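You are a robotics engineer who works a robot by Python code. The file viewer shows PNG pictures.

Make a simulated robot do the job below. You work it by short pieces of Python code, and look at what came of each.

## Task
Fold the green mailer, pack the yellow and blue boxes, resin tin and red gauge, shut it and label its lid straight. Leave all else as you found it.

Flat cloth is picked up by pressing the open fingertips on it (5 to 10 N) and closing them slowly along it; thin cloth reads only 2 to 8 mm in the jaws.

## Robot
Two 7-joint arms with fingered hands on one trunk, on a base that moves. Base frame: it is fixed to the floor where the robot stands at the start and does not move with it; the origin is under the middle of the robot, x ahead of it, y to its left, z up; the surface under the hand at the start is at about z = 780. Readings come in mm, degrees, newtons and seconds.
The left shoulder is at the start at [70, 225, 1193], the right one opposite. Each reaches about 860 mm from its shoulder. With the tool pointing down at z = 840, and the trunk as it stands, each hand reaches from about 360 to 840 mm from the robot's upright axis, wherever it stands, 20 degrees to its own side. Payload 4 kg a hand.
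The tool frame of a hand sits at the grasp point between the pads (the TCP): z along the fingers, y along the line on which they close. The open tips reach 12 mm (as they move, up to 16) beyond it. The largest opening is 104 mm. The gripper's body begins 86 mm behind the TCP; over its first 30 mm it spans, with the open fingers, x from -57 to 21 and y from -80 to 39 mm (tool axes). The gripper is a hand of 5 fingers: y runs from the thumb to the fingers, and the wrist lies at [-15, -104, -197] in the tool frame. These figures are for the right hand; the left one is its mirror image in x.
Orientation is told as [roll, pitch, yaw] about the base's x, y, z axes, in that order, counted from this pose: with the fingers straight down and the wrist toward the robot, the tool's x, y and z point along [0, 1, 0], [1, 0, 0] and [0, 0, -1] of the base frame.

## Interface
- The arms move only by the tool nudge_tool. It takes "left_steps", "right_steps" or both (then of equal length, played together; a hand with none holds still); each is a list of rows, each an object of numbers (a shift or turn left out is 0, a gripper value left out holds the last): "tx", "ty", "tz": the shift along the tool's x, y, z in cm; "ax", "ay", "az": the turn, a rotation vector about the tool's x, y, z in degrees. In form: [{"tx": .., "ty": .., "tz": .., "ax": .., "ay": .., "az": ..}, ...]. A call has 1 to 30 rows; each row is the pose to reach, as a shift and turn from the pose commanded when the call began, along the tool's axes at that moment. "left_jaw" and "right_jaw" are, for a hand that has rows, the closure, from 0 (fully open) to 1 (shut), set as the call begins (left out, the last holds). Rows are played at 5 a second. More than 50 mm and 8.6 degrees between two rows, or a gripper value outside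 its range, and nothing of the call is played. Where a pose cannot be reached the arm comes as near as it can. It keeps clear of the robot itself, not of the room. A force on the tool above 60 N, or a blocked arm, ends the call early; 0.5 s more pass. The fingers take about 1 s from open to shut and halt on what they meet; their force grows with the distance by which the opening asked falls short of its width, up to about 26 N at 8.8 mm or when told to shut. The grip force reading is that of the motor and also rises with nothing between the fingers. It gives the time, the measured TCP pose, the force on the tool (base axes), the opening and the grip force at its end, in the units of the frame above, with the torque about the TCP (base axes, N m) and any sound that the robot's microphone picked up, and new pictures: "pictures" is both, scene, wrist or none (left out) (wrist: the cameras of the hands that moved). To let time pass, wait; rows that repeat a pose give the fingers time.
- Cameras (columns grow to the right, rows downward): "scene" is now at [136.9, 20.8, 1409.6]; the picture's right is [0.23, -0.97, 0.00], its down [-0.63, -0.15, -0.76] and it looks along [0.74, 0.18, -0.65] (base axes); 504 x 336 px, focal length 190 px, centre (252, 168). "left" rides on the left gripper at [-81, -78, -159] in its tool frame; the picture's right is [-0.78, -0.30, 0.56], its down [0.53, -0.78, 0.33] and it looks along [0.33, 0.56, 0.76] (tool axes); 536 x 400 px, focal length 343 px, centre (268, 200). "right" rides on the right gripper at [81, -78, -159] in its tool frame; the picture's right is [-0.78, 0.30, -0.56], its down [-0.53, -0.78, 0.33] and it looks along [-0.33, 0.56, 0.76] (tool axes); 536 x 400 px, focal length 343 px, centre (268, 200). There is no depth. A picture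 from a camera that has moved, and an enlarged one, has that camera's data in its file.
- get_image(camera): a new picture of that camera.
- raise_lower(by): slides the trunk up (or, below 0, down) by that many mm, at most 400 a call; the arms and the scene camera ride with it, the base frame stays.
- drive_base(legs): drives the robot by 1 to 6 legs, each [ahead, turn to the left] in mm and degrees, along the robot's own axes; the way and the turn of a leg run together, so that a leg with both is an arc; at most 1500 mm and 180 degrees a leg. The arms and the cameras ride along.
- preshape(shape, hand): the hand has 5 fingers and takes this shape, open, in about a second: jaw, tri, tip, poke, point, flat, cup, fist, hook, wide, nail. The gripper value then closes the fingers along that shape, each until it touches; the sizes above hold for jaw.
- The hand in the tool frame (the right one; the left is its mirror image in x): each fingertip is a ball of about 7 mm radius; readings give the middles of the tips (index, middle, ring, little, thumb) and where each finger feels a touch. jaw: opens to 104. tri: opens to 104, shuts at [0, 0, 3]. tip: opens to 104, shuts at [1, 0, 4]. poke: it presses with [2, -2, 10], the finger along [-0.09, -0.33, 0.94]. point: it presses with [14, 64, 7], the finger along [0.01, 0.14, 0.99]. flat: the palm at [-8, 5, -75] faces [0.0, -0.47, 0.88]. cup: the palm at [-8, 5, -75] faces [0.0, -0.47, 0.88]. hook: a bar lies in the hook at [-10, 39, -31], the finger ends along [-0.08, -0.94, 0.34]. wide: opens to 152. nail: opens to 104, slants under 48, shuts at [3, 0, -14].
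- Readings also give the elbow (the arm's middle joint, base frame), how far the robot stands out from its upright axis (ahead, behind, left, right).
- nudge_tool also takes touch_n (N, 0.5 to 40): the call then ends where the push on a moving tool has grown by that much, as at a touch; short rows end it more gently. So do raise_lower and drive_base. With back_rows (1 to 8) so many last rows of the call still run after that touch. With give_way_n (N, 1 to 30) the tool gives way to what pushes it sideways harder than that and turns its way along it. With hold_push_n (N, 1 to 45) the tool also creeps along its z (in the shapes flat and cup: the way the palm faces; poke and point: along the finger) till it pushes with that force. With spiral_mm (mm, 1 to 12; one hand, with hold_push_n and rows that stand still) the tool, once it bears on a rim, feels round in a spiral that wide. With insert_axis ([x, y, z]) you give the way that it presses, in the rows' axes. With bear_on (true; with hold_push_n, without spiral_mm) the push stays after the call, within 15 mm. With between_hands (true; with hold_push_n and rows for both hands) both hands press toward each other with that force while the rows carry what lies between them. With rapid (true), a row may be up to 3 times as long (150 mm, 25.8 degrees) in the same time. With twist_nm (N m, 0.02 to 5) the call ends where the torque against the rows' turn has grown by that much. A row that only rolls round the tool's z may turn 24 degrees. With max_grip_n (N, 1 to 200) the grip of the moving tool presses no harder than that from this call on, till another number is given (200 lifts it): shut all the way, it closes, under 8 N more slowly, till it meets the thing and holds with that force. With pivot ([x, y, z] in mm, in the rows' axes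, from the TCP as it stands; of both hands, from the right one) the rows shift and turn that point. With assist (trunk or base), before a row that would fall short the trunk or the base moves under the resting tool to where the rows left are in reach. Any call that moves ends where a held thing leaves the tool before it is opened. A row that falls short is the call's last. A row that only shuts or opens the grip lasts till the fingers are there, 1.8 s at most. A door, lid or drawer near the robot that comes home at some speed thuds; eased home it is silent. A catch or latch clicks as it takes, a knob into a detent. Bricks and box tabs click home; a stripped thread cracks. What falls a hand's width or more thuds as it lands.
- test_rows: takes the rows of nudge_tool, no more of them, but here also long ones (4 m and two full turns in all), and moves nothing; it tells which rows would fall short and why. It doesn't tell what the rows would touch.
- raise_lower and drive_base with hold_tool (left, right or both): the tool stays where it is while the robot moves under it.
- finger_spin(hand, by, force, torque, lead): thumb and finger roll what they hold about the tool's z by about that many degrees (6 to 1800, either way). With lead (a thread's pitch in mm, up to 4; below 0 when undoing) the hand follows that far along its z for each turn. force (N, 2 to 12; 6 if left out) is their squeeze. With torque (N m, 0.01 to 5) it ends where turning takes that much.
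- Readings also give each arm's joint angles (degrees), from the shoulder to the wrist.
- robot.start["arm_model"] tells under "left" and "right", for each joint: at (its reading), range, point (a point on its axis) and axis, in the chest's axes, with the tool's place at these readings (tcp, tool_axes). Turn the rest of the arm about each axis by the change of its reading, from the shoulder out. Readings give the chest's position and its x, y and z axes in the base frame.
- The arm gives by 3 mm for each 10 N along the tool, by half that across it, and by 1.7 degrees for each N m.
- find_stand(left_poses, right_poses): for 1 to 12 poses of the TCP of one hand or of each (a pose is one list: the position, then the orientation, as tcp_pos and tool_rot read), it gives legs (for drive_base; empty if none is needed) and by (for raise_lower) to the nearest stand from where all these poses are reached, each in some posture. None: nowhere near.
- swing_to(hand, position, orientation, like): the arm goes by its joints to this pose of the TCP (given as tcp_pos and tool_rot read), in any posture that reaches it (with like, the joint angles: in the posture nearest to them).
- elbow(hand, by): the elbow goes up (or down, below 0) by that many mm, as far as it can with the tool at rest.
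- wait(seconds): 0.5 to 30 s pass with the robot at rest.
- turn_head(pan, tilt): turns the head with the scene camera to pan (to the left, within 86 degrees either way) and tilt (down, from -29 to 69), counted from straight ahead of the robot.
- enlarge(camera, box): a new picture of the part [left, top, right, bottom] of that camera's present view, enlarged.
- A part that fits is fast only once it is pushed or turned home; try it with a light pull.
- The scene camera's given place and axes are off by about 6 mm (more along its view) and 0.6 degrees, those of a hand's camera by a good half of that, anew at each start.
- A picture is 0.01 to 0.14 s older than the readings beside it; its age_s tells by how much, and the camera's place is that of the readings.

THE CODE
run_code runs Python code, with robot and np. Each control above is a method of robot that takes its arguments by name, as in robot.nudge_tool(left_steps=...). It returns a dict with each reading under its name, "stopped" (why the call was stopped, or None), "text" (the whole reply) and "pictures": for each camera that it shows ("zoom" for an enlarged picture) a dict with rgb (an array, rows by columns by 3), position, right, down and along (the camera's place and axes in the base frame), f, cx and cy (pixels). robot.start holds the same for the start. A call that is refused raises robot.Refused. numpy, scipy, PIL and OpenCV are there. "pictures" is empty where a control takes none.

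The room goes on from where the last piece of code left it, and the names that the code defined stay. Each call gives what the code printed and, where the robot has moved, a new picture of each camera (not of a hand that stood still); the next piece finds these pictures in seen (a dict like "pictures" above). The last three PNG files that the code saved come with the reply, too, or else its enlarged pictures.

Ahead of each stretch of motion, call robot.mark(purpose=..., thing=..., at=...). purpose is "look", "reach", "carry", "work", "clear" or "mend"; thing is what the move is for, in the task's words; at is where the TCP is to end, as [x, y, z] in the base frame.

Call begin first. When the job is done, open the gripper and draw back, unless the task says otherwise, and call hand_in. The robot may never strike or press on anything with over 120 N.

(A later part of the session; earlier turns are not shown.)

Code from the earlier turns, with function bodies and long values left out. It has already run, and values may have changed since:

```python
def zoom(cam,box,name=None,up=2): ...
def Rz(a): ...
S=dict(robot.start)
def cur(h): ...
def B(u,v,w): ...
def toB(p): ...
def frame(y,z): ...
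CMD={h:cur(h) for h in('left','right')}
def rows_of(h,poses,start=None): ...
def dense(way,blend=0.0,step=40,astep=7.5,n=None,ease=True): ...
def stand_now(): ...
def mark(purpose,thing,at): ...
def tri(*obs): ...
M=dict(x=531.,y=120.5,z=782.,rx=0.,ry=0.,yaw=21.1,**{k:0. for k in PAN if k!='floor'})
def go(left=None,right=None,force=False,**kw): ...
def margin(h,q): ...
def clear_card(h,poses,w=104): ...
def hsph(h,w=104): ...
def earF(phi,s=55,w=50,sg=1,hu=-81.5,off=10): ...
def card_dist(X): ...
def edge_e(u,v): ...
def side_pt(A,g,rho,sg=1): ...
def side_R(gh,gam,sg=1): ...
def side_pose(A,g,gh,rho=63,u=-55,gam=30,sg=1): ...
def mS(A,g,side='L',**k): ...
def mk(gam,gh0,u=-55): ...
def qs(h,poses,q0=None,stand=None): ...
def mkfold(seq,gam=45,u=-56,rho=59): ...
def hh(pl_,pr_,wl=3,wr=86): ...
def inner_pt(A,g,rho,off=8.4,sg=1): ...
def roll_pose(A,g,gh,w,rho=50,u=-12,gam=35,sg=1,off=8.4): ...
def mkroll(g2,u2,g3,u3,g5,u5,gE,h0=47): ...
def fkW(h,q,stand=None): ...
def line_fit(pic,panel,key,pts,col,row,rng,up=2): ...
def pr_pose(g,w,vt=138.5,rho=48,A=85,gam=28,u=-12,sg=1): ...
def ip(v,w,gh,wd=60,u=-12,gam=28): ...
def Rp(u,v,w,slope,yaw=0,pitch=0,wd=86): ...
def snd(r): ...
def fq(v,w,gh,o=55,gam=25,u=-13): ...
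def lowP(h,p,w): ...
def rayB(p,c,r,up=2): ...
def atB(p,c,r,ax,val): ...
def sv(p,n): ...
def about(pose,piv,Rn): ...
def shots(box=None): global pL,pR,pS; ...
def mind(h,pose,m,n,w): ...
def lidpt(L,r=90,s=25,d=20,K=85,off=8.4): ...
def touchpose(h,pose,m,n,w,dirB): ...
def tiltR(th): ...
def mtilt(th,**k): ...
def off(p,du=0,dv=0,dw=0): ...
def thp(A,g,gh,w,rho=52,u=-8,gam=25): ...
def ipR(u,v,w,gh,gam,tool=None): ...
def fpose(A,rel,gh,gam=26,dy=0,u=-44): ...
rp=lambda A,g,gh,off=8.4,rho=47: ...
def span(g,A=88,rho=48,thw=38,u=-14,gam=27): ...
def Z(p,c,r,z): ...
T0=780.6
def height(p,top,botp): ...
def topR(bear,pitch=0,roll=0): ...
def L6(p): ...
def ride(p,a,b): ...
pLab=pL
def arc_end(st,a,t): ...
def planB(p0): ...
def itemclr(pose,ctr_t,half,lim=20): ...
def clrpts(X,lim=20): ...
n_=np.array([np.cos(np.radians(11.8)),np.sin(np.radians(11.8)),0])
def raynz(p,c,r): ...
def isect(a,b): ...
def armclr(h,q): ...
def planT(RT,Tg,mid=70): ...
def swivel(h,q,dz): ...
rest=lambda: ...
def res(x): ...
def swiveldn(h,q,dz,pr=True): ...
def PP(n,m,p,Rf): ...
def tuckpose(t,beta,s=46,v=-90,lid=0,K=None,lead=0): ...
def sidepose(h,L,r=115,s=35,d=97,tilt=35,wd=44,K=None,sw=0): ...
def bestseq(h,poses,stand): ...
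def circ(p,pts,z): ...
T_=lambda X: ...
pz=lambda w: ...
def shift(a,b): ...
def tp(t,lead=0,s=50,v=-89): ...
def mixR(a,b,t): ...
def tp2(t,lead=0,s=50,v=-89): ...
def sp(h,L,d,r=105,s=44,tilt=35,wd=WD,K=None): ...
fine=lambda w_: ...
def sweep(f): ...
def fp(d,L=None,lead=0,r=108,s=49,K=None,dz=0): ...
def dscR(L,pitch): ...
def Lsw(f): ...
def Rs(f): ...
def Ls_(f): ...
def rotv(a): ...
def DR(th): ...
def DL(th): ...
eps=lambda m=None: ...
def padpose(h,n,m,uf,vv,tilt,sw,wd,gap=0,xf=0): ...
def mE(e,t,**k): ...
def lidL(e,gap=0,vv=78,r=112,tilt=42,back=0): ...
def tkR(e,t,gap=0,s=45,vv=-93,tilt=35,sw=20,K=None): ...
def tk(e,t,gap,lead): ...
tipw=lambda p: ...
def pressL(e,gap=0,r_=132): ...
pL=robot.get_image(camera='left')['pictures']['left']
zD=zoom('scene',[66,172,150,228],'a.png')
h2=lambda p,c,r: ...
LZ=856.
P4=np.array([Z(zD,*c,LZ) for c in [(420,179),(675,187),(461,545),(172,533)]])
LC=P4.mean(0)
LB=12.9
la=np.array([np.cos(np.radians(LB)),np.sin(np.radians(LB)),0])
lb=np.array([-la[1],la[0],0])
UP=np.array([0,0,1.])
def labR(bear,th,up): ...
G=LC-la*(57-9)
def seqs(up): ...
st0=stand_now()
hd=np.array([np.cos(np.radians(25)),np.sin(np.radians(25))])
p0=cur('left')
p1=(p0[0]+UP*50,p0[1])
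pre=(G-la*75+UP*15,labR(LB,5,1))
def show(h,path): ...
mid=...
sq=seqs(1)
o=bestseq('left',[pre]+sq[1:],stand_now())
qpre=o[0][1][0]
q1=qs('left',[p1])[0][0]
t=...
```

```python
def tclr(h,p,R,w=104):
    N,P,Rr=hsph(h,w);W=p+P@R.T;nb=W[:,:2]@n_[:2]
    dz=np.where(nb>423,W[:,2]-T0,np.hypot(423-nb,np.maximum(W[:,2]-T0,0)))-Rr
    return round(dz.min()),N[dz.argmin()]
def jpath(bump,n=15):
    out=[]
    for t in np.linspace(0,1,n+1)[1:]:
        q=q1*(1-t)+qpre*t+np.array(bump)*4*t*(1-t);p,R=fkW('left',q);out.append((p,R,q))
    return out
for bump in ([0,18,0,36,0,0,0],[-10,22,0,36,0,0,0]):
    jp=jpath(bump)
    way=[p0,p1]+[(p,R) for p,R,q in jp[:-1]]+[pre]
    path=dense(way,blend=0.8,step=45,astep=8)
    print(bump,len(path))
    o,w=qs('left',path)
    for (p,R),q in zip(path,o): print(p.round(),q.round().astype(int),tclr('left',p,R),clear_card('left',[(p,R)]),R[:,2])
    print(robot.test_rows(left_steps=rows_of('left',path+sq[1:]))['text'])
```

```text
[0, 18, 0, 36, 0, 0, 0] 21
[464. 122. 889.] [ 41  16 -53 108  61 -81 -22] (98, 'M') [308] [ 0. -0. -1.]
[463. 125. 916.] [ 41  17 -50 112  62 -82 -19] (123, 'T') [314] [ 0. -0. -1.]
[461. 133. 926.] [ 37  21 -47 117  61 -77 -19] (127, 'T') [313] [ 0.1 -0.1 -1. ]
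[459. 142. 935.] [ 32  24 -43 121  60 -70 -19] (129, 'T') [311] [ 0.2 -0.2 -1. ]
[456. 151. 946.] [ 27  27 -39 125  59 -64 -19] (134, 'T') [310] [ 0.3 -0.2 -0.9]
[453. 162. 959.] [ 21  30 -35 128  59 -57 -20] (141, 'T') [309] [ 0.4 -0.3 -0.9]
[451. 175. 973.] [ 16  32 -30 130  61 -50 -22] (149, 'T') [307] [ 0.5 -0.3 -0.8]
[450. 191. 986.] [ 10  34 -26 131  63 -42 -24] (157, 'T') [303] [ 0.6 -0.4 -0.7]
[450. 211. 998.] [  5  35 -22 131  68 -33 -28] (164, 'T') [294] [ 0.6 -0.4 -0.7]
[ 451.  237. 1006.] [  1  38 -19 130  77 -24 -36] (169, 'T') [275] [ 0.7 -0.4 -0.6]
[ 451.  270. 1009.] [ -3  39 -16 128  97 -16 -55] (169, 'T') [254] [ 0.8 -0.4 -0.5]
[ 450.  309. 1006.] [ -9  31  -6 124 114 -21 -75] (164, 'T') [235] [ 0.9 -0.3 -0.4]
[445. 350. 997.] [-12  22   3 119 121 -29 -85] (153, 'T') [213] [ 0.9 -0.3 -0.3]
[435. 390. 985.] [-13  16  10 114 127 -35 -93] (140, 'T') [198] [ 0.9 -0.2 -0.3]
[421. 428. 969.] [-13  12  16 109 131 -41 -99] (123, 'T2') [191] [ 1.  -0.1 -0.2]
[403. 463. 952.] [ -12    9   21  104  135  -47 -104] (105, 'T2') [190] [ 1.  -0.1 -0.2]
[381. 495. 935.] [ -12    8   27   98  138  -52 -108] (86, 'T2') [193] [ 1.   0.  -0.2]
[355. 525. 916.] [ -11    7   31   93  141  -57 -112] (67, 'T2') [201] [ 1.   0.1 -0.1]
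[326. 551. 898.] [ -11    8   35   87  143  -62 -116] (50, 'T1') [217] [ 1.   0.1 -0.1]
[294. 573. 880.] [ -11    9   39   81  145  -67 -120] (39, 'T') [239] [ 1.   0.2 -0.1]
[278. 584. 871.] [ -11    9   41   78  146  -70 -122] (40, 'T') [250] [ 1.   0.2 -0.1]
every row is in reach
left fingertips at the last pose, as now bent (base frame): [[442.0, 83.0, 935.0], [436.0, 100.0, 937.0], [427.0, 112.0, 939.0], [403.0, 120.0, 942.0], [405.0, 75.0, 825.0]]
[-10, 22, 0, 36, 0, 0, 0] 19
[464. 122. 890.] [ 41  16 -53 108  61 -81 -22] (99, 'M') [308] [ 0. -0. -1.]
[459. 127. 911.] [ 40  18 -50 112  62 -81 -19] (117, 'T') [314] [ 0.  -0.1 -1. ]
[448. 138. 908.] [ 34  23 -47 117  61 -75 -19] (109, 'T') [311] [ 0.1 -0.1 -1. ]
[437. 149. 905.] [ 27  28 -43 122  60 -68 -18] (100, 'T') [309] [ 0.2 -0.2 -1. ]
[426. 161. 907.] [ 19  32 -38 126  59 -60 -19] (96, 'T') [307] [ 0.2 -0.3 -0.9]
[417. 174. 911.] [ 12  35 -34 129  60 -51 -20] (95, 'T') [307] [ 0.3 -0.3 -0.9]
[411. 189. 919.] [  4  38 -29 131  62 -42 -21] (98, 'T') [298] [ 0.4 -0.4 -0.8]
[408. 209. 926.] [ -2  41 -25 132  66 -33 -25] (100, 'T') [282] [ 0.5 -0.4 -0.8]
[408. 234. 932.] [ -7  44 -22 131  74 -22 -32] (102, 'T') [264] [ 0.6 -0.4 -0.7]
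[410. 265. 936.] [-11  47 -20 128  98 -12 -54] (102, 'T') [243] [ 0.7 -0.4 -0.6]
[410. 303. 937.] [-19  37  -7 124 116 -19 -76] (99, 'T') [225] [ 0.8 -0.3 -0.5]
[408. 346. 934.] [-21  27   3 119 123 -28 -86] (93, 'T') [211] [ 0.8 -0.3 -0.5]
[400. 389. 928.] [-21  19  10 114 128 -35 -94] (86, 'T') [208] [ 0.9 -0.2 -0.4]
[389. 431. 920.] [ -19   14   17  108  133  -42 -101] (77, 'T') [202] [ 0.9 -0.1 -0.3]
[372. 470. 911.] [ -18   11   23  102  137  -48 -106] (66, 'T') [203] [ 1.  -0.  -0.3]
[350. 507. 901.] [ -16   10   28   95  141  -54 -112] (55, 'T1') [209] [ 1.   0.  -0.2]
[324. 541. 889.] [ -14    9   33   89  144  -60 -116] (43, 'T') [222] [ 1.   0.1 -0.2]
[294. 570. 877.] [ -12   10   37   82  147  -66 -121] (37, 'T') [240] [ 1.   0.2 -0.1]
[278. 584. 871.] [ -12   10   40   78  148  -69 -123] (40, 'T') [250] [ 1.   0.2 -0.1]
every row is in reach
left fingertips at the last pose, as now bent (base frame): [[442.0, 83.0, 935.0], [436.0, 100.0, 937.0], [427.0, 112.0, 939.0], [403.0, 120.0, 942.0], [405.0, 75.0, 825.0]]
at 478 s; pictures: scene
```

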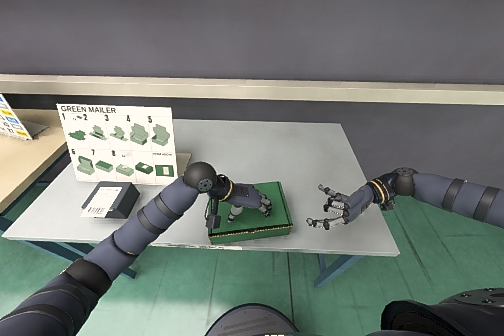

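```python
def probe(path):
    res=[]
    for j7 in (-110,120):
        ex=[]
        for t in (0.33,0.66,1):
            q=qpre.copy();q[6]+=t*(j7-qpre[6]);ex.append(fkW('left',q))
        tx=robot.test_rows(left_steps=rows_of('left',path+ex))['text'].split('\n')[0]
        res.append(tx[:160])
    return res
cands={}
for bump in ([0,18,0,36,0,0,0],[-10,22,0,36,0,0,0],[0,25,-15,36,0,0,0],[10,10,-10,36,0,0,0],[15,0,0,36,0,0,0],[25,-5,10,30,0,0,0]):
    jp=jpath(bump)
    way=[p0,p1]+[(p,R) for p,R,q in jp[:-1]]+[pre]
    path=dense(way,blend=0.8,step=45,astep=8);cands[tuple(bump)]=path
    print(bump,len(path),min(tclr('left',p,R)[0] for p,R in path),max(p[2] for p,R in path).round(),probe(path))
print(probe(dense([p0,p1,mid,pre],blend=1.2,step=45,astep=8)))
```

```text
[0, 18, 0, 36, 0, 0, 0] 21 39 1009.0 ['every row is in reach', 'every row is in reach']
[-10, 22, 0, 36, 0, 0, 0] 19 37 937.0 ['every row is in reach', 'every row is in reach']
[0, 25, -15, 36, 0, 0, 0] 19 36 912.0 ['every row is in reach', 'every row is in reach']
[10, 10, -10, 36, 0, 0, 0] 23 37 1042.0 ['every row is in reach', 'every row is in reach']
[15, 0, 0, 36, 0, 0, 0] 26 39 1166.0 ['every row is in reach', 'every row is in reach']
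Traceback (most recent call last):
  File "code323", line 15, in <module>
    print(bump,len(path),min(tclr('left',p,R)[0] for p,R in path),max(p[2] for p,R in path).round(),probe(path))
                                                                                                    ~~~~~^^^^^^
  File "code323", line 7, in probe
    tx=robot.test_rows(left_steps=rows_of('left',path+ex))['text'].split('\n')[0]
       ~~~~~~~~~~~~~~~^^^^^^^^^^^^^^^^^^^^^^^^^^^^^^^^^^^^
Refused: the rows must be a list of 1 to 30 entries
at 478 s; pictures: scene
```

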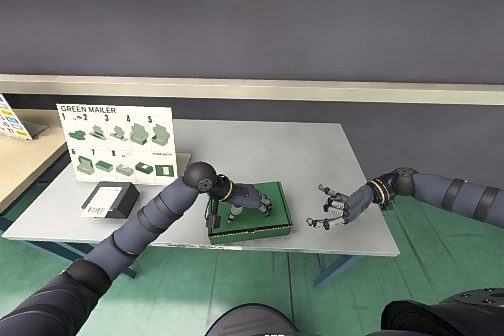

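```python
pathA=dense([p0,p1,mid,pre],blend=1.2,step=45,astep=8)
print(probe(pathA))
# dispenser as a box in (la,lb) coordinates
DC=LC+la*((33-57)+ (142/2-33+33)-0)*0  # placeholder
d_front=LC@la-57+24; d_back=np.array([489.3,568.3,0])@la+3; d_r=np.array([390.8,550.1,0])@lb; d_l=2*(LC@lb)-d_r
print(d_front,d_back,d_r,d_l,LC@la,LC@lb)
def dclr(h,p,R,w=104):
    N,P,Rr=hsph(h,w);W=p+P@R.T;a=W@la;b=W@lb
    d=np.sqrt(np.maximum(0,np.maximum(d_front-24-a,a-d_back))**2+np.maximum(0,np.maximum(d_r-b,b-d_l))**2+np.maximum(0,W[:,2]-LZ)**2)-Rr
    return round(d.min())
def bclr(h,p,R,w=104):
    N,P,Rr=hsph(h,w);W=np.array([toB(x) for x in p+P@R.T])
    d=np.sqrt(np.maximum(0,abs(W[:,0])-88)**2+np.maximum(0,abs(W[:,1])-128)**2+np.maximum(0,W[:,2]-79)**2)-Rr
    return round(d.min(),1),N[d.argmin()]
for nm,pa in(('A',pathA),('B',cands[(-10,22,0,36,0,0,0)])):
    print(nm,[(dclr('left',*x),bclr('left',*x)[0]) for x in pa])
```

```text
['every row is in reach', 'every row is in reach']
491.3922338578143 606.8236932467885 448.9699875875113 566.4299114690268 524.3922338578143 507.6999495282691
A [(354, np.float64(20.0)), (345, np.float64(41.0)), (323, np.float64(49.5)), (295, np.float64(50.5)), (272, np.float64(61.5)), (248, np.float64(81.6)), (224, np.float64(105.5)), (200, np.float64(125.0)), (172, np.float64(143.2)), (140, np.float64(165.4)), (109, np.float64(193.6)), (84, np.float64(227.1)), (67, np.float64(264.0)), (62, np.float64(297.6)), (62, np.float64(312.4)), (62, np.float64(319.7))]
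B [(354, np.float64(19.9)), (351, np.float64(38.4)), (321, np.float64(30.1)), (292, np.float64(21.0)), (269, np.float64(16.5)), (253, np.float64(15.8)), (241, np.float64(17.8)), (229, np.float64(22.4)), (217, np.float64(33.2)), (202, np.float64(50.4)), (183, np.float64(75.3)), (153, np.float64(107.3)), (123, np.float64(144.0)), (103, np.float64(183.3)), (68, np.float64(223.0)), (35, np.float64(248.1)), (32, np.float64(276.1)), (51, np.float64(305.1)), (62, np.float64(319.7))]
at 478 s; pictures: scene
```

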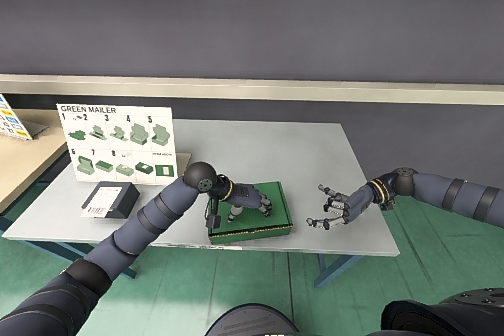

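```python
mark('reach','label',pre[0])
r=go(left=pathA)
print(r['text'][:900])
shots()
```

```text
t 482.2 stopped: None
   left_force: [-0.6, 0.0, -0.8]
   left_wrist_torque: [0.01, 0.0, -0.03]
   left_grip_width: 101.7
   left_grasp_force: 0.1
   left_fingertips: [[-5.5, 58.1, 3.2], [11.8, 58.6, 3.9], [26.9, 60.1, -0.2], [43.1, 56.4, -18.7], [0.0, -59.5, 1.8]]
   left_joint angles: [-12.9, 11.8, 38.1, 79.1, 150.7, -67.9, -124.1]
   left joints allow a turn about the tool's z of: [90.0, -120.0]
   left tcpB [-35.9 500.1  95.4] cmd err [0.3 0.2 5. ] 0.8
t: 482.2
left_tcp_pos: [278.1, 584.8, 876.0]
left_tool_rot: [8.4, -84.8, 4.7]
left_force: [-0.6, 0.0, -0.8]
left_wrist_torque: [0.01, 0.0, -0.03]
left_grip_width: 101.7
left_grasp_force: 0.1
left_shape: jaw
left_fingertips: [[-5.5, 58.1, 3.2], [11.8, 58.6, 3.9], [26.9, 60.1, -0.2], [43.1, 56.4, -18.7], [0.0, -59.5, 1.8]]
left_joint angles: [-12.9, 11.8, 38.1, 79.1, 150.7, -67.9, -124.1]
left_elbow: [-44.5, 281.0, 882.1]
right_tcp_pos: [522.8, -65.8, 925.8]
right_tool_rot: [-70.0, 6.3, 169.4]
right_force: [0.0, -0.3, -0.5]
right_wrist_torque: [0.0, 0.02, 0.02]
right_grip_width: 101.2
right_grasp_force: 0.0
right_shape: tri
right_fingertips: [[8.8, 57.6, 2.9], [-8.7, 59.3, 3.6], [-24.9, -7.2, -55.3], [-37.0, -7.8, -62.1], [0.1, -58.9, 1.5]]
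right_joint angles: [14.1, 83.9, -43.0, 108.5, -25.6, 61.4, -11.3]
right_elbow: [388.5, -459.6, 1149.9]
left joints allow a turn about the tool's z of:
at 482 s; pictures: scene, left, s.png, r.png, l.png
```

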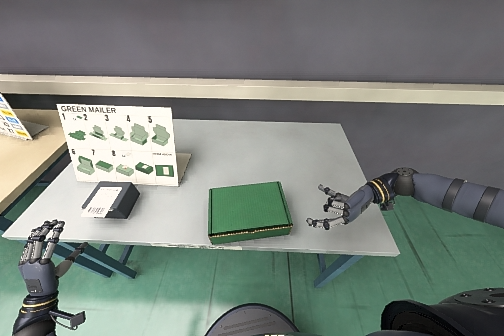

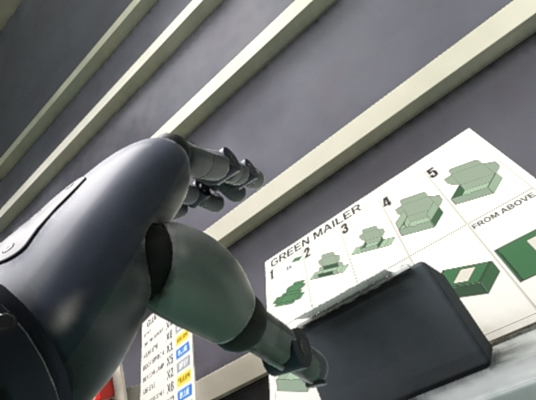

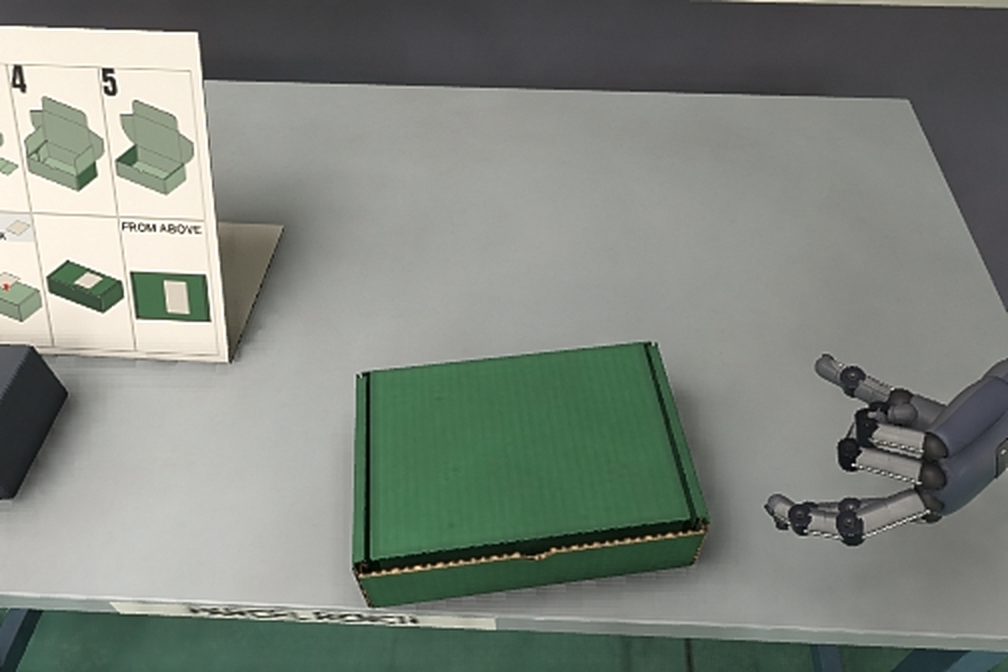

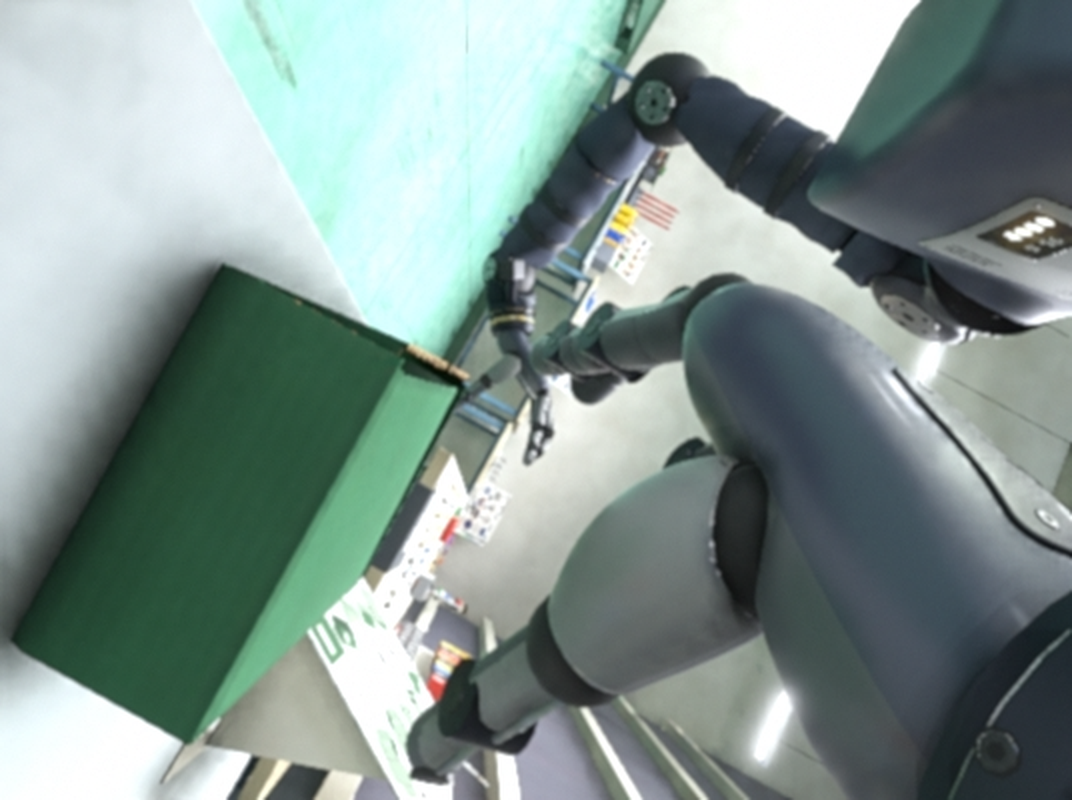

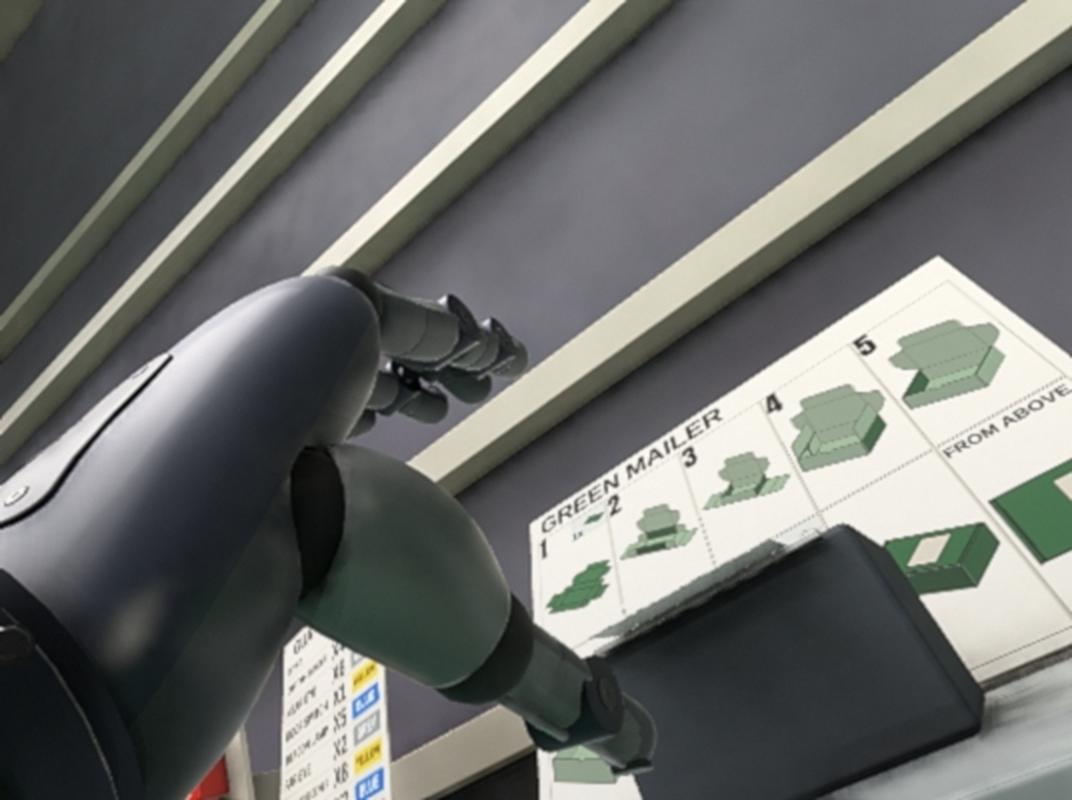

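```python
zL=zoom('left',[280,235,450,362],'a.png')
print(robot.test_rows(left_steps=rows_of('left',sq[1:]))['text'])
pth=dense([cur('left')]+sq[1:6],blend=0.5,step=45,astep=8)
print(len(pth),robot.test_rows(left_steps=rows_of('left',pth))['text'])
o,w=qs('left',pth)
for (p,R),q in zip(pth,o): print(p.round(),q.round().astype(int))
print(w)
print(S['chest position'],S['text'][900:])
```

```text
left hand would fall short: row 4, 5, 6 (row 4: the arm would meet the robot's body; short by 227.0 mm and 4.0 degrees; another posture of the arm reaches the last pose; with assist the robot looks for a place from which the rows are in reach)
left fingertips at the last pose, as now bent (base frame): [[442.0, 83.0, 935.0], [436.0, 99.0, 936.0], [427.0, 112.0, 939.0], [403.0, 120.0, 942.0], [405.0, 75.0, 825.0]]
18 left hand would fall short: row 12, 13, 14, 15, 16, 17, 18 (row 12: the arm would meet the robot's body; short by 37.0 mm and 1.0 degrees; another posture of the arm reaches the last pose; with assist the robot looks for a place from which the rows are in reach)
left fingertips at the last pose, as now bent (base frame): [[492.0, 104.0, 942.0], [486.0, 120.0, 943.0], [477.0, 133.0, 946.0], [453.0, 141.0, 949.0], [454.0, 96.0, 831.0]]
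[298. 589. 871.] [  -9   12   37   75  150  -69 -126]
[336. 598. 861.] [  -2   12   34   66  150  -72 -130]
[338. 598. 873.] [  -5   12   34   73  148  -65 -126]
[319. 592. 898.] [ -13   14   34   88  145  -53 -118]
[319. 564. 910.] [ -18   13   32   98  143  -46 -115]
[328. 523. 916.] [ -22    8   30  106  140  -41 -116]
[338. 482. 922.] [ -25    3   26  112  138  -37 -118]
[348. 441. 928.] [ -28   -1   22  118  134  -34 -120]
[358. 400. 934.] [ -31   -6   17  123  131  -31 -123]
[367. 359. 940.] [ -34  -12   11  126  127  -29 -127]
[381. 319. 942.] [ -37  -18    5  127  124  -30 -132]
[397. 280. 939.] [ -39  -19   -4  125  132  -27 -148]
[413. 241. 937.] [ -40  -20  -12  122  143  -25 -165]
[429. 202. 935.] [ -40  -20  -16  121  140  -24 -165]
[445. 162. 933.] [ -39  -20  -20  120  137  -21 -165]
[461. 123. 931.] [ -38  -20  -25  118  135  -18 -165]
[470. 101. 911.] [ -36  -20  -25  114  135  -20 -165]
[470. 101. 890.] [ -36  -20  -22  110  137  -23 -165]
22.04397643313732
[71.0, 0.2, 1197.1]  [90.0, -120.0]
trunk travel left (down, up): [-691.0, 249.0]
robot x, y, heading: [71.8, 0.9, 25.0]
stands out: [456.0, 270.0, 560.0, 618.0]
chest position: [71.0, 0.2, 1197.1]
chest axes: [[0.9075, 0.42, 0.0001], [-0.42, 0.9075, 0.0003], [0.0, -0.0003, 1.0]]
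head pan, tilt: [-10.0, 48.1]
at 482 s; pictures: scene, a.png
```

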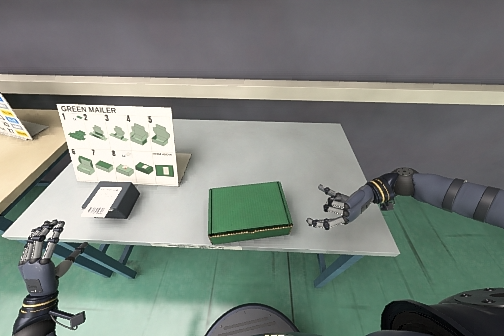

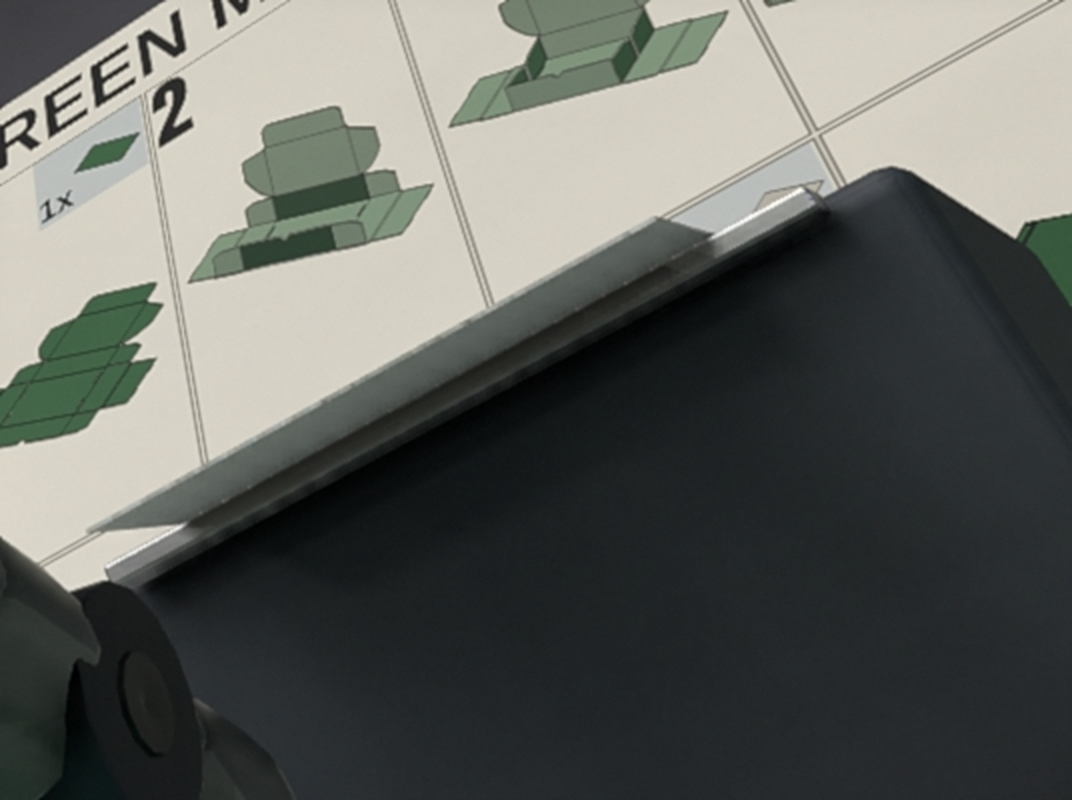

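```python
print('BR',tri(h2(zD,461,545),h2(zL,657,216)),'BL',tri(h2(zD,172,533),h2(zL,87,530)))
print('BR L-L',tri(h2(pLab,744,605),h2(zL,657,216)))
print('bar R',tri(h2(zD,555,461),h2(zL,804,187)),'bar L',tri(h2(zD,189,447),h2(zL,105,568)))
print('disp bottom',tri(h2(zD,738,562),h2(pL,980,735)))
lift=(G-la*45+UP*70,labR(LB,12,1))
qa=qs('left',[sq[1],lift])[0][-1];print(qa)
for hgt,th in ((60,22),(90,22)):
    above=(B(-60,-20,77+39+hgt),labR(M['yaw'],th,1))
    for seed in ([-16,-4,-53,103,55,48,-81],[0,5,-70,103,70,65,-85]):
        qb=qs('left',[above],seed)[0][-1];print(hgt,qb)
        for t in np.linspace(0,1,11):
            q=qa*(1-t)+qb*t;p,R=fkW('left',q)
            print('  ',p.round(),q.round().astype(int),tclr('left',p,R,0),dclr('left',p,R,0),bclr('left',p,R,0)[0],'tip',(p+R[:,2]*105).round(),'y',R[:,1])
```

```text
BR (array([349.9, 558.4, 857.7]), [np.float64(0.9), np.float64(0.9)]) BL (array([334.1, 632. , 858.3]), [np.float64(2.1), np.float64(2.1)])
BR L-L (array([356.8, 560.6, 858.6]), [np.float64(0.1), np.float64(0.1)])
bar R (array([376.6, 552.8, 857.7]), [np.float64(0.7), np.float64(0.7)]) bar L (array([355.7, 649. , 858.1]), [np.float64(2.1), np.float64(2.1)])
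disp bottom (array([386.7, 546.3, 784.5]), [np.float64(0.1), np.float64(0.1)])
[ -16.    15.6   34.8   93.6  146.3  -50.2 -114.8]
60 [-22.2  -6.6 -52.8 111.1  58.2  42.  -90.4]
   [307. 591. 926.] [ -16   16   35   94  146  -50 -115] (121, 'T2') 65 309.0 tip [407. 614. 904.] y [0.2 0.  1. ]
   [354. 546. 868.] [ -17   13   26   95  137  -41 -112] (65, 'T2') -2 249.8 tip [450. 564. 829.] y [0.4 0.1 0.9]
   [391. 494. 820.] [ -17   11   17   97  129  -32 -110] (22, 'T2') 0 189.4 tip [480. 508. 767.] y [0.5 0.1 0.9]
   [419. 438. 785.] [ -18    9    9   99  120  -23 -107] (-10, 'T2') 57 129.5 tip [502. 450. 722.] y [0.6 0.1 0.8]
   [440. 380. 765.] [ -18    7    0  101  111  -13 -105] (-29, 'T') 120 75.3 tip [518. 394. 696.] y [0.6 0.1 0.7]
   [457. 324. 761.] [ -19    4   -9  102  102   -4 -103] (-33, 'T') 180 44.0 tip [531. 340. 689.] y [0.7 0.1 0.7]
   [469. 270. 772.] [ -20    2  -18  104   93    5 -100] (-22, 'T') 239 -8.7 tip [544. 290. 701.] y [0.7 0.1 0.7]
   [477. 219. 799.] [-20   0 -27 106  85  14 -98] (5, 'T') 293 -24.0 tip [554. 244. 731.] y [0.6 0.1 0.8]
   [479. 172. 840.] [-21  -2 -35 108  76  24 -95] (45, 'T2') 340 -14.5 tip [560. 201. 780.] y [0.6 0.1 0.8]
   [473. 130. 894.] [-22  -4 -44 109  67  33 -93] (95, 'T2') 384 15.9 tip [559. 164. 843.] y [0.5 0.1 0.9]
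   [457.  96. 957.] [-22  -7 -53 111  58  42 -90] (154, 'T2') 426 74.7 tip [547. 133. 917.] y [0.3 0.1 0.9]
60 [  -5.6    3.2  -66.9  111.1   77.4   60.9 -100.2]
   [307. 591. 926.] [ -16   16   35   94  146  -50 -115] (121, 'T2') 65 309.0 tip [407. 614. 904.] y [0.2 0.  1. ]
   [367. 552. 881.] [ -15   14   25   95  139  -39 -113] (77, 'T2') 6 244.5 tip [463. 570. 844.] y [0.3 0.1 0.9]
   [416. 503. 844.] [ -14   13   14   97  132  -28 -112] (45, 'T2') 1 178.4 tip [508. 519. 795.] y [0.4 0.1 0.9]
   [455. 449. 819.] [ -13   12    4   99  126  -17 -110] (22, 'T2') 56 112.0 tip [541. 464. 761.] y [0.5 0.2 0.8]
   [484. 392. 806.] [ -12   11   -6  101  119   -6 -109] (11, 'T2') 115 46.8 tip [566. 409. 742.] y [0.6 0.1 0.8]
   [504. 336. 805.] [ -11    9  -16  102  112    5 -107] (11, 'T') 178 -3.4 tip [583. 355. 739.] y [0.6 0.1 0.8]
   [515. 280. 818.] [ -10    8  -26  104  105   16 -106] (23, 'T') 239 -10.0 tip [594. 304. 752.] y [0.6 0.1 0.8]
   [517. 227. 841.] [  -9    7  -36  106   98   28 -105] (46, 'T2') 295 -19.0 tip [596. 256. 779.] y [0.6 0.1 0.8]
   [508. 178. 874.] [  -8    6  -47  108   91   39 -103] (77, 'T2') 343 -2.1 tip [591. 210. 818.] y [0.5 0.1 0.8]
   [488. 133. 914.] [  -7    4  -57  109   84   50 -102] (113, 'T3') 388 34.8 tip [574. 169. 866.] y [0.5 0.1 0.9]
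   [457.  96. 957.] [  -6    3  -67  111   77   61 -100] (154, 'T2') 426 74.7 tip [547. 133. 917.] y [0.3 0.1 0.9]
90 [-24.3  -9.3 -52.9 115.5  59.8  38.  -96.2]
   [307. 591. 926.] [ -16   16   35   94  146  -50 -115] (121, 'T2') 65 309.0 tip [407. 614. 904.] y [0.2 0.  1. ]
   [354. 543. 870.] [ -17   13   26   96  138  -41 -113] (67, 'T2') 0 248.1 tip [450. 561. 832.] y [0.4 0.1 0.9]
   [391. 487. 825.] [ -18   11   17   98  129  -33 -111] (26, 'T2') 7 186.5 tip [481. 501. 773.] y [0.5 0.1 0.9]
   [419. 428. 794.] [ -18    8    8  100  120  -24 -109] (-2, 'T2') 67 126.1 tip [504. 440. 732.] y [0.6 0.1 0.8]
   [442. 368. 777.] [ -19    6    0  102  112  -15 -107] (-17, 'T') 132 73.6 tip [521. 381. 710.] y [0.6 0.1 0.8]
   [459. 310. 777.] [ -20    3   -9  105  103   -6 -105] (-18, 'T') 193 34.2 tip [536. 325. 707.] y [0.7 0.1 0.7]
   [471. 255. 792.] [ -21    1  -18  107   94    3 -104] (-2, 'T') 251 -12.9 tip [548. 274. 723.] y [0.7 0.1 0.8]
   [479. 205. 823.] [ -22   -2  -27  109   86   12 -102] (28, 'T') 307 -17.5 tip [558. 228. 758.] y [0.6 0.1 0.8]
   [480. 161. 867.] [ -23   -4  -35  111   77   20 -100] (70, 'T2') 353 -8.6 tip [563. 188. 808.] y [0.6 0.1 0.8]
   [473. 124. 923.] [-23  -7 -44 113  68  29 -98] (123, 'T2') 395 44.2 tip [560. 156. 873.] y [0.5 0.1 0.9]
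   [457.  96. 987.] [-24  -9 -53 115  60  38 -96] (182, 'T3') 434 104.7 tip [547. 133. 947.] y [0.3 0.1 0.9]
90 [  -6.4    1.3  -66.3  115.5   79.5   58.6 -106.5]
   [307. 591. 926.] [ -16   16   35   94  146  -50 -115] (121, 'T2') 65 309.0 tip [407. 614. 904.] y [0.2 0.  1. ]
   [367. 550. 884.] [ -15   14   25   96  140  -39 -114] (80, 'T2') 9 243.3 tip [464. 569. 848.] y [0.3 0.1 0.9]
   [417. 500. 852.] [ -14   13   15   98  133  -28 -113] (50, 'T3') 6 176.2 tip [509. 516. 804.] y [0.4 0.1 0.9]
   [456. 444. 830.] [ -13   11    4  100  126  -18 -112] (32, 'T2') 62 108.8 tip [544. 460. 774.] y [0.5 0.1 0.8]
   [486. 387. 821.] [ -12   10   -6  102  120   -7 -111] (25, 'T2') 122 43.3 tip [570. 404. 760.] y [0.6 0.1 0.8]
   [507. 329. 825.] [ -11    8  -16  105  113    4 -111] (30, 'T2') 186 -1.5 tip [588. 349. 762.] y [0.6 0.1 0.8]
   [517. 273. 841.] [ -10    7  -26  107  106   15 -110] (45, 'T2') 248 -13.7 tip [599. 297. 779.] y [0.6 0.1 0.8]
   [519. 220. 868.] [  -9    6  -36  109  100   26 -109] (71, 'T2') 304 -8.0 tip [601. 248. 809.] y [0.6 0.1 0.8]
   [509. 172. 903.] [  -8    4  -46  111   93   37 -108] (105, 'T2') 353 25.5 tip [594. 204. 850.] y [0.5 0.1 0.9]
   [488. 130. 944.] [  -7    3  -56  113   86   48 -107] (141, 'T3') 398 64.2 tip [576. 165. 897.] y [0.4 0.1 0.9]
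   [457.  96. 987.] [  -6    1  -66  116   79   59 -107] (183, 'T3') 434 104.8 tip [546. 133. 947.] y [0.3 0.1 0.9]
at 482 s; pictures: none, as the robot has not moved
```

```python
def arc(st,d,a):
    h=np.radians(st[2]);A=np.radians(a);ch=d*(np.sinc(A/2/np.pi));return (st[0]+ch*np.cos(h+A/2),st[1]+ch*np.sin(h+A/2),st[2]+a,st[3])
def ride(pose,s0,s1):
    D=Rz(s1[2]-s0[2]);return D@(pose[0]-np.array([s0[0],s0[1],s0[3]]))+np.array([s1[0],s1[1],s1[3]]),D@pose[1]
st0=stand_now()
above=(B(-60,-20,77+39+45),labR(M['yaw'],20,1)); place=(B(-46,-20,77+18),labR(M['yaw'],25,1)); backp=(B(-90,-20,77+25),labR(M['yaw'],25,1))
pressP=(B(20,-20,77+5),labR(M['yaw'],45,1))
for d in (-50,-100,-150,-200,-250):
    for a in (-25,-35,-45,-55,-65):
        s1=arc(st0,d,a)
        ab0=ride(above,s1,st0)   # same pose in body terms before the drive
        pth=dense([sq[1],lift,ab0],blend=0.5,step=45,astep=8)
        o,w=qs('left',[sq[1]]+pth)
        o2,w2=qs('left',dense([above,place,backp,pressP],step=45,astep=8),o[-1],s1)
        print(d,a,'err %.0f %.0f'%(w,w2),'marg',round(min(margin('left',x) for x in o[3:])),round(min(margin('left',x) for x in o2)),o[-1].round().astype(int),o2[2].round().astype(int),o2[-1].round().astype(int),ab0[0].round(),len(pth))
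```

```text
-50 -25 err 40 39 marg 8 3 [ -35  -15   -6  129  147   -8 -152] [ -40  -15   -6  125  147  -10 -152] [ -17  -20  -15  112   97   34 -121] [420. 280. 942.] 11
-50 -35 err 33 35 marg 6 2 [ -38  -17   -4  137  141    1 -161] [ -44  -17   -2  131  148   -7 -161] [ -21  -21   -8  118   96   33 -118] [369. 333. 942.] 9
-50 -45 err 34 35 marg 2 2 [ -43  -21    9  137  157  -11 -168] [ -48  -21    8  129  162  -19 -168] [ -24  -21    0  123   96   35 -115] [309. 376. 942.] 10
-50 -55 err 53 49 marg 2 2 [ -46  -15   20  142  158   -2 -153] [-40  -4 -20 119  58  71 -77] [ -29   -9    0  128  100   50 -108] [243. 409. 942.] 12
-50 -65 err 48 0 marg 2 2 [-47 -20  -4 130  48  58 -69] [-48 -19  -8 122  50  65 -66] [ -34  -21   14  132   98   40 -105] [173. 430. 942.] 13
-100 -25 err 24 24 marg 3 2 [ -25  -20   -9  126  134    2 -160] [-26 -17 -22 106  42  40 -70] [  -8  -21  -10  106  102   32 -125] [459. 310. 942.] 10
-100 -35 err 25 0 marg 8 3 [-23 -10 -20 116  57  46 -83] [-26 -10 -22 110  55  51 -78] [ -11  -20   -3  112  103   34 -123] [405. 366. 942.] 9
-100 -45 err 34 36 marg 4 2 [ -32  -19    8  136  148    3 -164] [ -38  -19    9  130  154   -5 -164] [ -15  -21    5  118  103   34 -122] [342. 412. 942.] 10
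-100 -55 err 24 0 marg 3 21 [-28   6 -18 125  71  70 -91] [-30   4 -21 118  69  74 -84] [ -21    4   -3  123  109   60 -109] [273. 447. 942.] 12
-100 -65 err 34 0 marg 2 3 [-37 -20   2 128  52  51 -74] [-40 -19  -2 121  54  59 -70] [ -23  -20   20  127  105   39 -114] [198. 470. 942.] 13
-150 -25 err 18 0 marg 5 3 [-11 -12 -21 106  59  39 -84] [-15 -11 -23 102  58  43 -80] [   1  -20   -6   99  106   31 -127] [498. 340. 942.] 10
-150 -35 err 25 0 marg 3 2 [-16 -17 -11 111  52  36 -79] [-21 -17 -13 107  51  42 -75] [  -2  -21    3  105  106   31 -127] [441. 400. 942.] 9
-150 -45 err 29 32 marg 3 2 [ -22  -20   12  129  146    3 -165] [ -28  -20   12  125  152   -2 -165] [  -5  -21   11  111  107   32 -127] [375. 448. 942.] 10
-150 -55 err 20 0 marg 3 3 [-24 -18   2 121  55  43 -79] [-28 -19  -1 115  53  48 -74] [  -9  -20   18  117  108   34 -125] [302. 486. 942.] 12
-150 -65 err 30 0 marg 2 2 [-28 -21   9 125  55  45 -77] [-31 -18   4 118  57  53 -74] [ -13  -19   26  122  110   36 -122] [224. 510. 942.] 13
-200 -25 err 10 0 marg 7 21 [  5   4 -33 100  83  56 -92] [  0   4 -35  96  82  58 -88] [  13   -2  -20   90  116   48 -115] [538. 371. 942.] 10
-200 -35 err 9 0 marg 4 2 [ -8 -19  -5 105  52  33 -79] [-13 -18  -7 101  51  37 -75] [   7  -21    9   97  107   28 -129] [477. 433. 942.] 9
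-200 -45 err 27 30 marg 5 3 [ -12  -18   14  124  144    7 -164] [ -18  -18   14  120  149    4 -164] [   4  -20   16  104  109   30 -130] [408. 484. 942.] 10
-200 -55 err 19 0 marg 3 4 [-14 -20   9 116  54  37 -79] [-19 -17   4 111  58  45 -77] [   0  -18   23  110  111   32 -129] [331. 524. 942.] 12
-200 -65 err 33 0 marg 2 3 [-18 -18  14 120  60  42 -81] [-22 -20  11 115  58  47 -76] [  -3  -18   31  115  113   34 -128] [249. 550. 942.] 13
-250 -25 err 20 22 marg 5 5 [   2  -18    2  104  139    4 -161] [  -4  -18    2  103  141    2 -161] [  19  -18    2   79  105   28 -123] [577. 401. 942.] 11
-250 -35 err 9 0 marg 7 5 [  1 -16  -3  98  57  33 -81] [ -4 -16  -5  95  57  37 -77] [  15  -18   11   87  106   28 -127] [514. 466. 942.] 9
-250 -45 err 10 0 marg 2 3 [ -2 -17   6 104  55  33 -80] [ -7 -18   4 100  54  37 -76] [  13  -20   23   95  108   26 -131] [441. 520. 942.] 10
-250 -55 err 27 31 marg 3 3 [  -5  -20   28  120  148    3 -167] [ -12  -20   27  117  153    0 -167] [  10  -18   29  102  111   28 -132] [360. 562. 942.] 12
-250 -65 err 27 0 marg 3 3 [-10 -17  19 114  62  38 -83] [-14 -19  16 110  60  43 -78] [   7  -17   37  108  114   30 -132] [275. 590. 942.] 13
at 482 s; pictures: none, as the robot has not moved
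```

```python
import time
def simq(path,q0,stand=None,sub=3):
    way=path
    fine=[]
    for a,b in zip(way[:-1],way[1:]):
        for t in np.linspace(0,1,sub+1)[1:]: fine.append((a[0]*(1-t)+b[0]*t,mixR(a[1],b[1],t)))
    o,w=qs('left',fine,q0,stand);return o,w
qg=qs('left',[sq[1]])[0][-1]
def mk(x):
    m1=(np.array([x[0],x[1],x[2]]),labR(x[3],x[4],1))
    return [sq[1]]+dense([sq[1],lift,m1,above],blend=1.0,step=45,astep=8)
res=[]
t0=time.time()
for px,py,pz in ((430,380,960),(470,330,960),(400,330,960),(430,380,1010),(470,330,1010)):
    for b in (0,15,30):
        for th in (35,45,55):
            x=(px,py,pz,b,th);pa=mk(x)
            o,w=simq(pa,qg,sub=2)
            res.append((x,w,len(pa),o))
            print(x,len(pa),'err %.1f'%w,'marg',round(min(margin('left',q) for q in o[4:])),'maxstep',round(abs(np.diff(o,axis=0)).max()),o[-1].round().astype(int))
print(time.time()-t0)
```

```text
(430, 380, 960, 0, 35) 16 err 0.1 marg 12 maxstep 9 [-16  -1 -57 108  62  51 -89]
(430, 380, 960, 0, 45) 16 err 0.1 marg 8 maxstep 10 [ -7   3 -65 108  72  60 -94]
(430, 380, 960, 0, 55) 16 err 0.2 marg 3 maxstep 21 [  7   8 -78 108  83  75 -97]
(430, 380, 960, 15, 35) 16 err 0.1 marg 10 maxstep 10 [-17  -3 -56 107  60  49 -87]
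(430, 380, 960, 15, 45) 16 err 0.1 marg 6 maxstep 12 [ -9   2 -63 108  70  58 -93]
(430, 380, 960, 15, 55) 16 err 0.2 marg 2 maxstep 16 [  6   8 -77 108  83  74 -97]
(430, 380, 960, 30, 35) 16 err 0.3 marg 11 maxstep 10 [-19  -4 -54 108  57  47 -86]
(430, 380, 960, 30, 45) 16 err 0.1 marg 6 maxstep 13 [-10   2 -62 108  68  56 -92]
(430, 380, 960, 30, 55) 16 err 0.2 marg 4 maxstep 15 [ -2   5 -70 108  77  66 -96]
(470, 330, 960, 0, 35) 16 err 0.1 marg 14 maxstep 9 [-13   0 -60 108  66  54 -91]
(470, 330, 960, 0, 45) 16 err 0.1 marg 10 maxstep 10 [ -5   4 -67 108  74  62 -95]
(470, 330, 960, 0, 55) 16 err 0.2 marg 2 maxstep 23 [ 24   9 -94 108  96  93 -97]
(470, 330, 960, 15, 35) 16 err 0.1 marg 13 maxstep 10 [-16  -2 -57 108  62  50 -89]
(470, 330, 960, 15, 45) 16 err 0.1 marg 9 maxstep 11 [ -8   3 -65 108  71  59 -94]
(470, 330, 960, 15, 55) 16 err 0.1 marg 2 maxstep 13 [ 12   9 -83 108  87  81 -98]
(470, 330, 960, 30, 35) 16 err 0.0 marg 14 maxstep 9 [-18  -3 -55 107  58  47 -87]
(470, 330, 960, 30, 45) 16 err 0.1 marg 10 maxstep 11 [-10   2 -63 108  69  57 -93]
(470, 330, 960, 30, 55) 16 err 0.1 marg 7 maxstep 13 [ -1   6 -71 108  78  67 -96]
(400, 330, 960, 0, 35) 16 err 0.1 marg 7 maxstep 11 [-18  -3 -56 107  59  48 -87]
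(400, 330, 960, 0, 45) 16 err 0.1 marg 3 maxstep 10 [-10   2 -62 108  68  57 -92]
(400, 330, 960, 0, 55) 16 err 15.5 marg 3 maxstep 16 [-17  -2 -56 107  60  49 -88]
(400, 330, 960, 15, 35) 16 err 0.1 marg 6 maxstep 12 [-20  -4 -54 107  56  46 -85]
(400, 330, 960, 15, 45) 16 err 7.6 marg 3 maxstep 11 [-14  -1 -59 108  64  52 -90]
(400, 330, 960, 15, 55) 16 err 18.7 marg 2 maxstep 17 [-19  -4 -54 107  57  47 -86]
(400, 330, 960, 30, 35) 16 err 0.3 marg 7 maxstep 13 [-22  -6 -52 108  53  44 -83]
(400, 330, 960, 30, 45) 16 err 1.2 marg 2 maxstep 11 [-14   0 -59 108  64  52 -90]
(400, 330, 960, 30, 55) 16 err 17.3 marg 3 maxstep 13 [-16  -2 -57 108  62  50 -89]
(430, 380, 1010, 0, 35) 17 err 0.1 marg 6 maxstep 8 [-11   1 -62 108  68  56 -92]
(430, 380, 1010, 0, 45) 17 err 0.1 marg 3 maxstep 12 [ -5   4 -68 108  74  63 -95]
(430, 380, 1010, 0, 55) 17 err 11.3 marg 2 maxstep 52 [ 29   8 -99 108  99  98 -97]
(430, 380, 1010, 15, 35) 17 err 0.1 marg 4 maxstep 10 [-12   0 -60 108  66  54 -91]
(430, 380, 1010, 15, 45) 17 err 9.1 marg 2 maxstep 12 [-12   1 -61 108  66  54 -91]
(430, 380, 1010, 15, 55) 17 err 19.6 marg 2 maxstep 65 [  43    5 -112  108  111  113  -93]
(430, 380, 1010, 30, 35) 17 err 0.3 marg 4 maxstep 11 [-14   0 -59 108  64  53 -90]
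(430, 380, 1010, 30, 45) 17 err 7.8 marg 3 maxstep 13 [-10   2 -63 108  69  57 -92]
(430, 380, 1010, 30, 55) 17 err 15.6 marg 2 maxstep 30 [ -3   5 -69 108  75  64 -95]
(470, 330, 1010, 0, 35) 17 err 0.1 marg 8 maxstep 9 [ -8   3 -64 108  71  59 -93]
(470, 330, 1010, 0, 45) 17 err 0.2 marg 3 maxstep 10 [  1   6 -73 108  79  69 -96]
(470, 330, 1010, 0, 55) 17 err 0.2 marg 2 maxstep 47 [  42    5 -112  108  110  112  -93]
(470, 330, 1010, 15, 35) 17 err 0.1 marg 7 maxstep 9 [-11   1 -62 108  68  56 -92]
(470, 330, 1010, 15, 45) 17 err 0.1 marg 4 maxstep 11 [ -3   5 -69 108  76  65 -95]
(470, 330, 1010, 15, 55) 17 err 4.6 marg 2 maxstep 87 [ 11   8 -82 108  86  79 -98]
(470, 330, 1010, 30, 35) 17 err 0.0 marg 8 maxstep 10 [-13   0 -60 108  65  54 -91]
(470, 330, 1010, 30, 45) 17 err 0.1 marg 5 maxstep 12 [ -4   5 -68 108  75  63 -95]
(470, 330, 1010, 30, 55) 17 err 0.1 marg 3 maxstep 13 [  6   8 -77 108  83  74 -97]
12.287883281707764
at 482 s; pictures: none, as the robot has not moved
```

```python
for x in ((470,330,960,18,33),(490,330,955,18,33),(490,330,955,18,28),(500,320,950,18,35)):
    pa=mk(x);o,w=simq(pa,qg,sub=2)
    print(x,'err %.1f'%w,'marg',round(min(margin('left',q) for q in o[4:])),o[-1].round())
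    print('  ',robot.test_rows(left_steps=rows_of('left',pa+[place,backp,pressP]))['text'].split('\n')[0])
x=(490,330,955,18,33);pa=mk(x);o,w=simq(pa,qg,sub=2)
for (p,R),q in zip(pa[1:],o[1::2]): print(p.round(),q.round().astype(int),'tip',(p+R[:,2]*105).round(),bclr('left',p,R,0),dclr('left',p,R,0),clear_card('left',[(p+R[:,2]*100,R)],0))
```

```text
(470, 330, 960, 18, 33) err 0.0 marg 14 [-18.  -3. -55. 107.  58.  48. -87.]
   every row is in reach
(490, 330, 955, 18, 33) err 0.0 marg 18 [-18.  -3. -55. 107.  59.  48. -87.]
   every row is in reach
(490, 330, 955, 18, 28) err 0.1 marg 14 [-22.  -6. -52. 107.  53.  44. -83.]
   every row is in reach
(500, 320, 950, 18, 35) err 0.0 marg 18 [-16.  -2. -57. 107.  61.  50. -88.]
   every row is in reach
[340. 599. 874.] [  -3   12   34   71  149  -67 -127] tip [442. 622. 868.] (np.float64(290.8), 'cam') 3 [108]
[323. 590. 906.] [ -11   13   34   87  147  -56 -120] tip [424. 613. 890.] (np.float64(296.2), 'cam') 41 [137]
[324. 570. 925.] [ -17   13   32   98  144  -46 -115] tip [424. 593. 901.] (np.float64(280.7), 'cam') 59 [146]
[345. 537. 932.] [ -19   12   28  106  140  -37 -113] tip [443. 561. 902.] (np.float64(243.8), 'cam') 61 [136]
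[369. 502. 936.] [ -21   11   22  112  135  -28 -112] tip [465. 527. 901.] (np.float64(203.5), 'cam') 72 [123]
[394. 468. 940.] [ -22   11   14  118  130  -18 -110] tip [488. 493. 900.] (np.float64(165.5), 'cam') 96 [109]
[418. 433. 944.] [ -22   15    5  122  125   -5 -109] tip [510. 459. 900.] (np.float64(131.8), 'cam') 120 [96]
[442. 398. 947.] [ -18   21   -7  125  125   10 -109] tip [532. 424. 899.] (np.float64(106.0), 'cam') 150 [82]
[467. 363. 951.] [ -12   24  -19  126  129   23 -114] tip [553. 390. 898.] (np.float64(93.3), 'cam') 184 [78]
[481. 326. 953.] [  -9   19  -26  126  128   30 -120] tip [567. 354. 898.] (np.float64(93.4), 'T2') 219 [92]
[484. 286. 952.] [ -11   12  -30  126  119   30 -120] tip [569. 315. 899.] (np.float64(77.0), 'T2') 254 [123]
[478. 243. 950.] [ -17    4  -32  124  101   26 -113] tip [565. 275. 900.] (np.float64(69.9), 'T3') 290 [161]
[472. 201. 948.] [ -19    1  -38  121   82   29 -100] tip [560. 235. 902.] (np.float64(65.7), 'T3') 327 [199]
[466. 159. 945.] [-19   0 -46 116  70  37 -93] tip [555. 194. 903.] (np.float64(64.0), 'T2') 364 [238]
[460. 117. 943.] [-18  -2 -52 111  62  44 -89] tip [550. 154. 905.] (np.float64(60.5), 'T2') 402 [278]
[457.  96. 942.] [-18  -3 -55 107  59  48 -87] tip [548. 134. 906.] (np.float64(58.7), 'T2') 422 [298]
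at 482 s; pictures: scene
```

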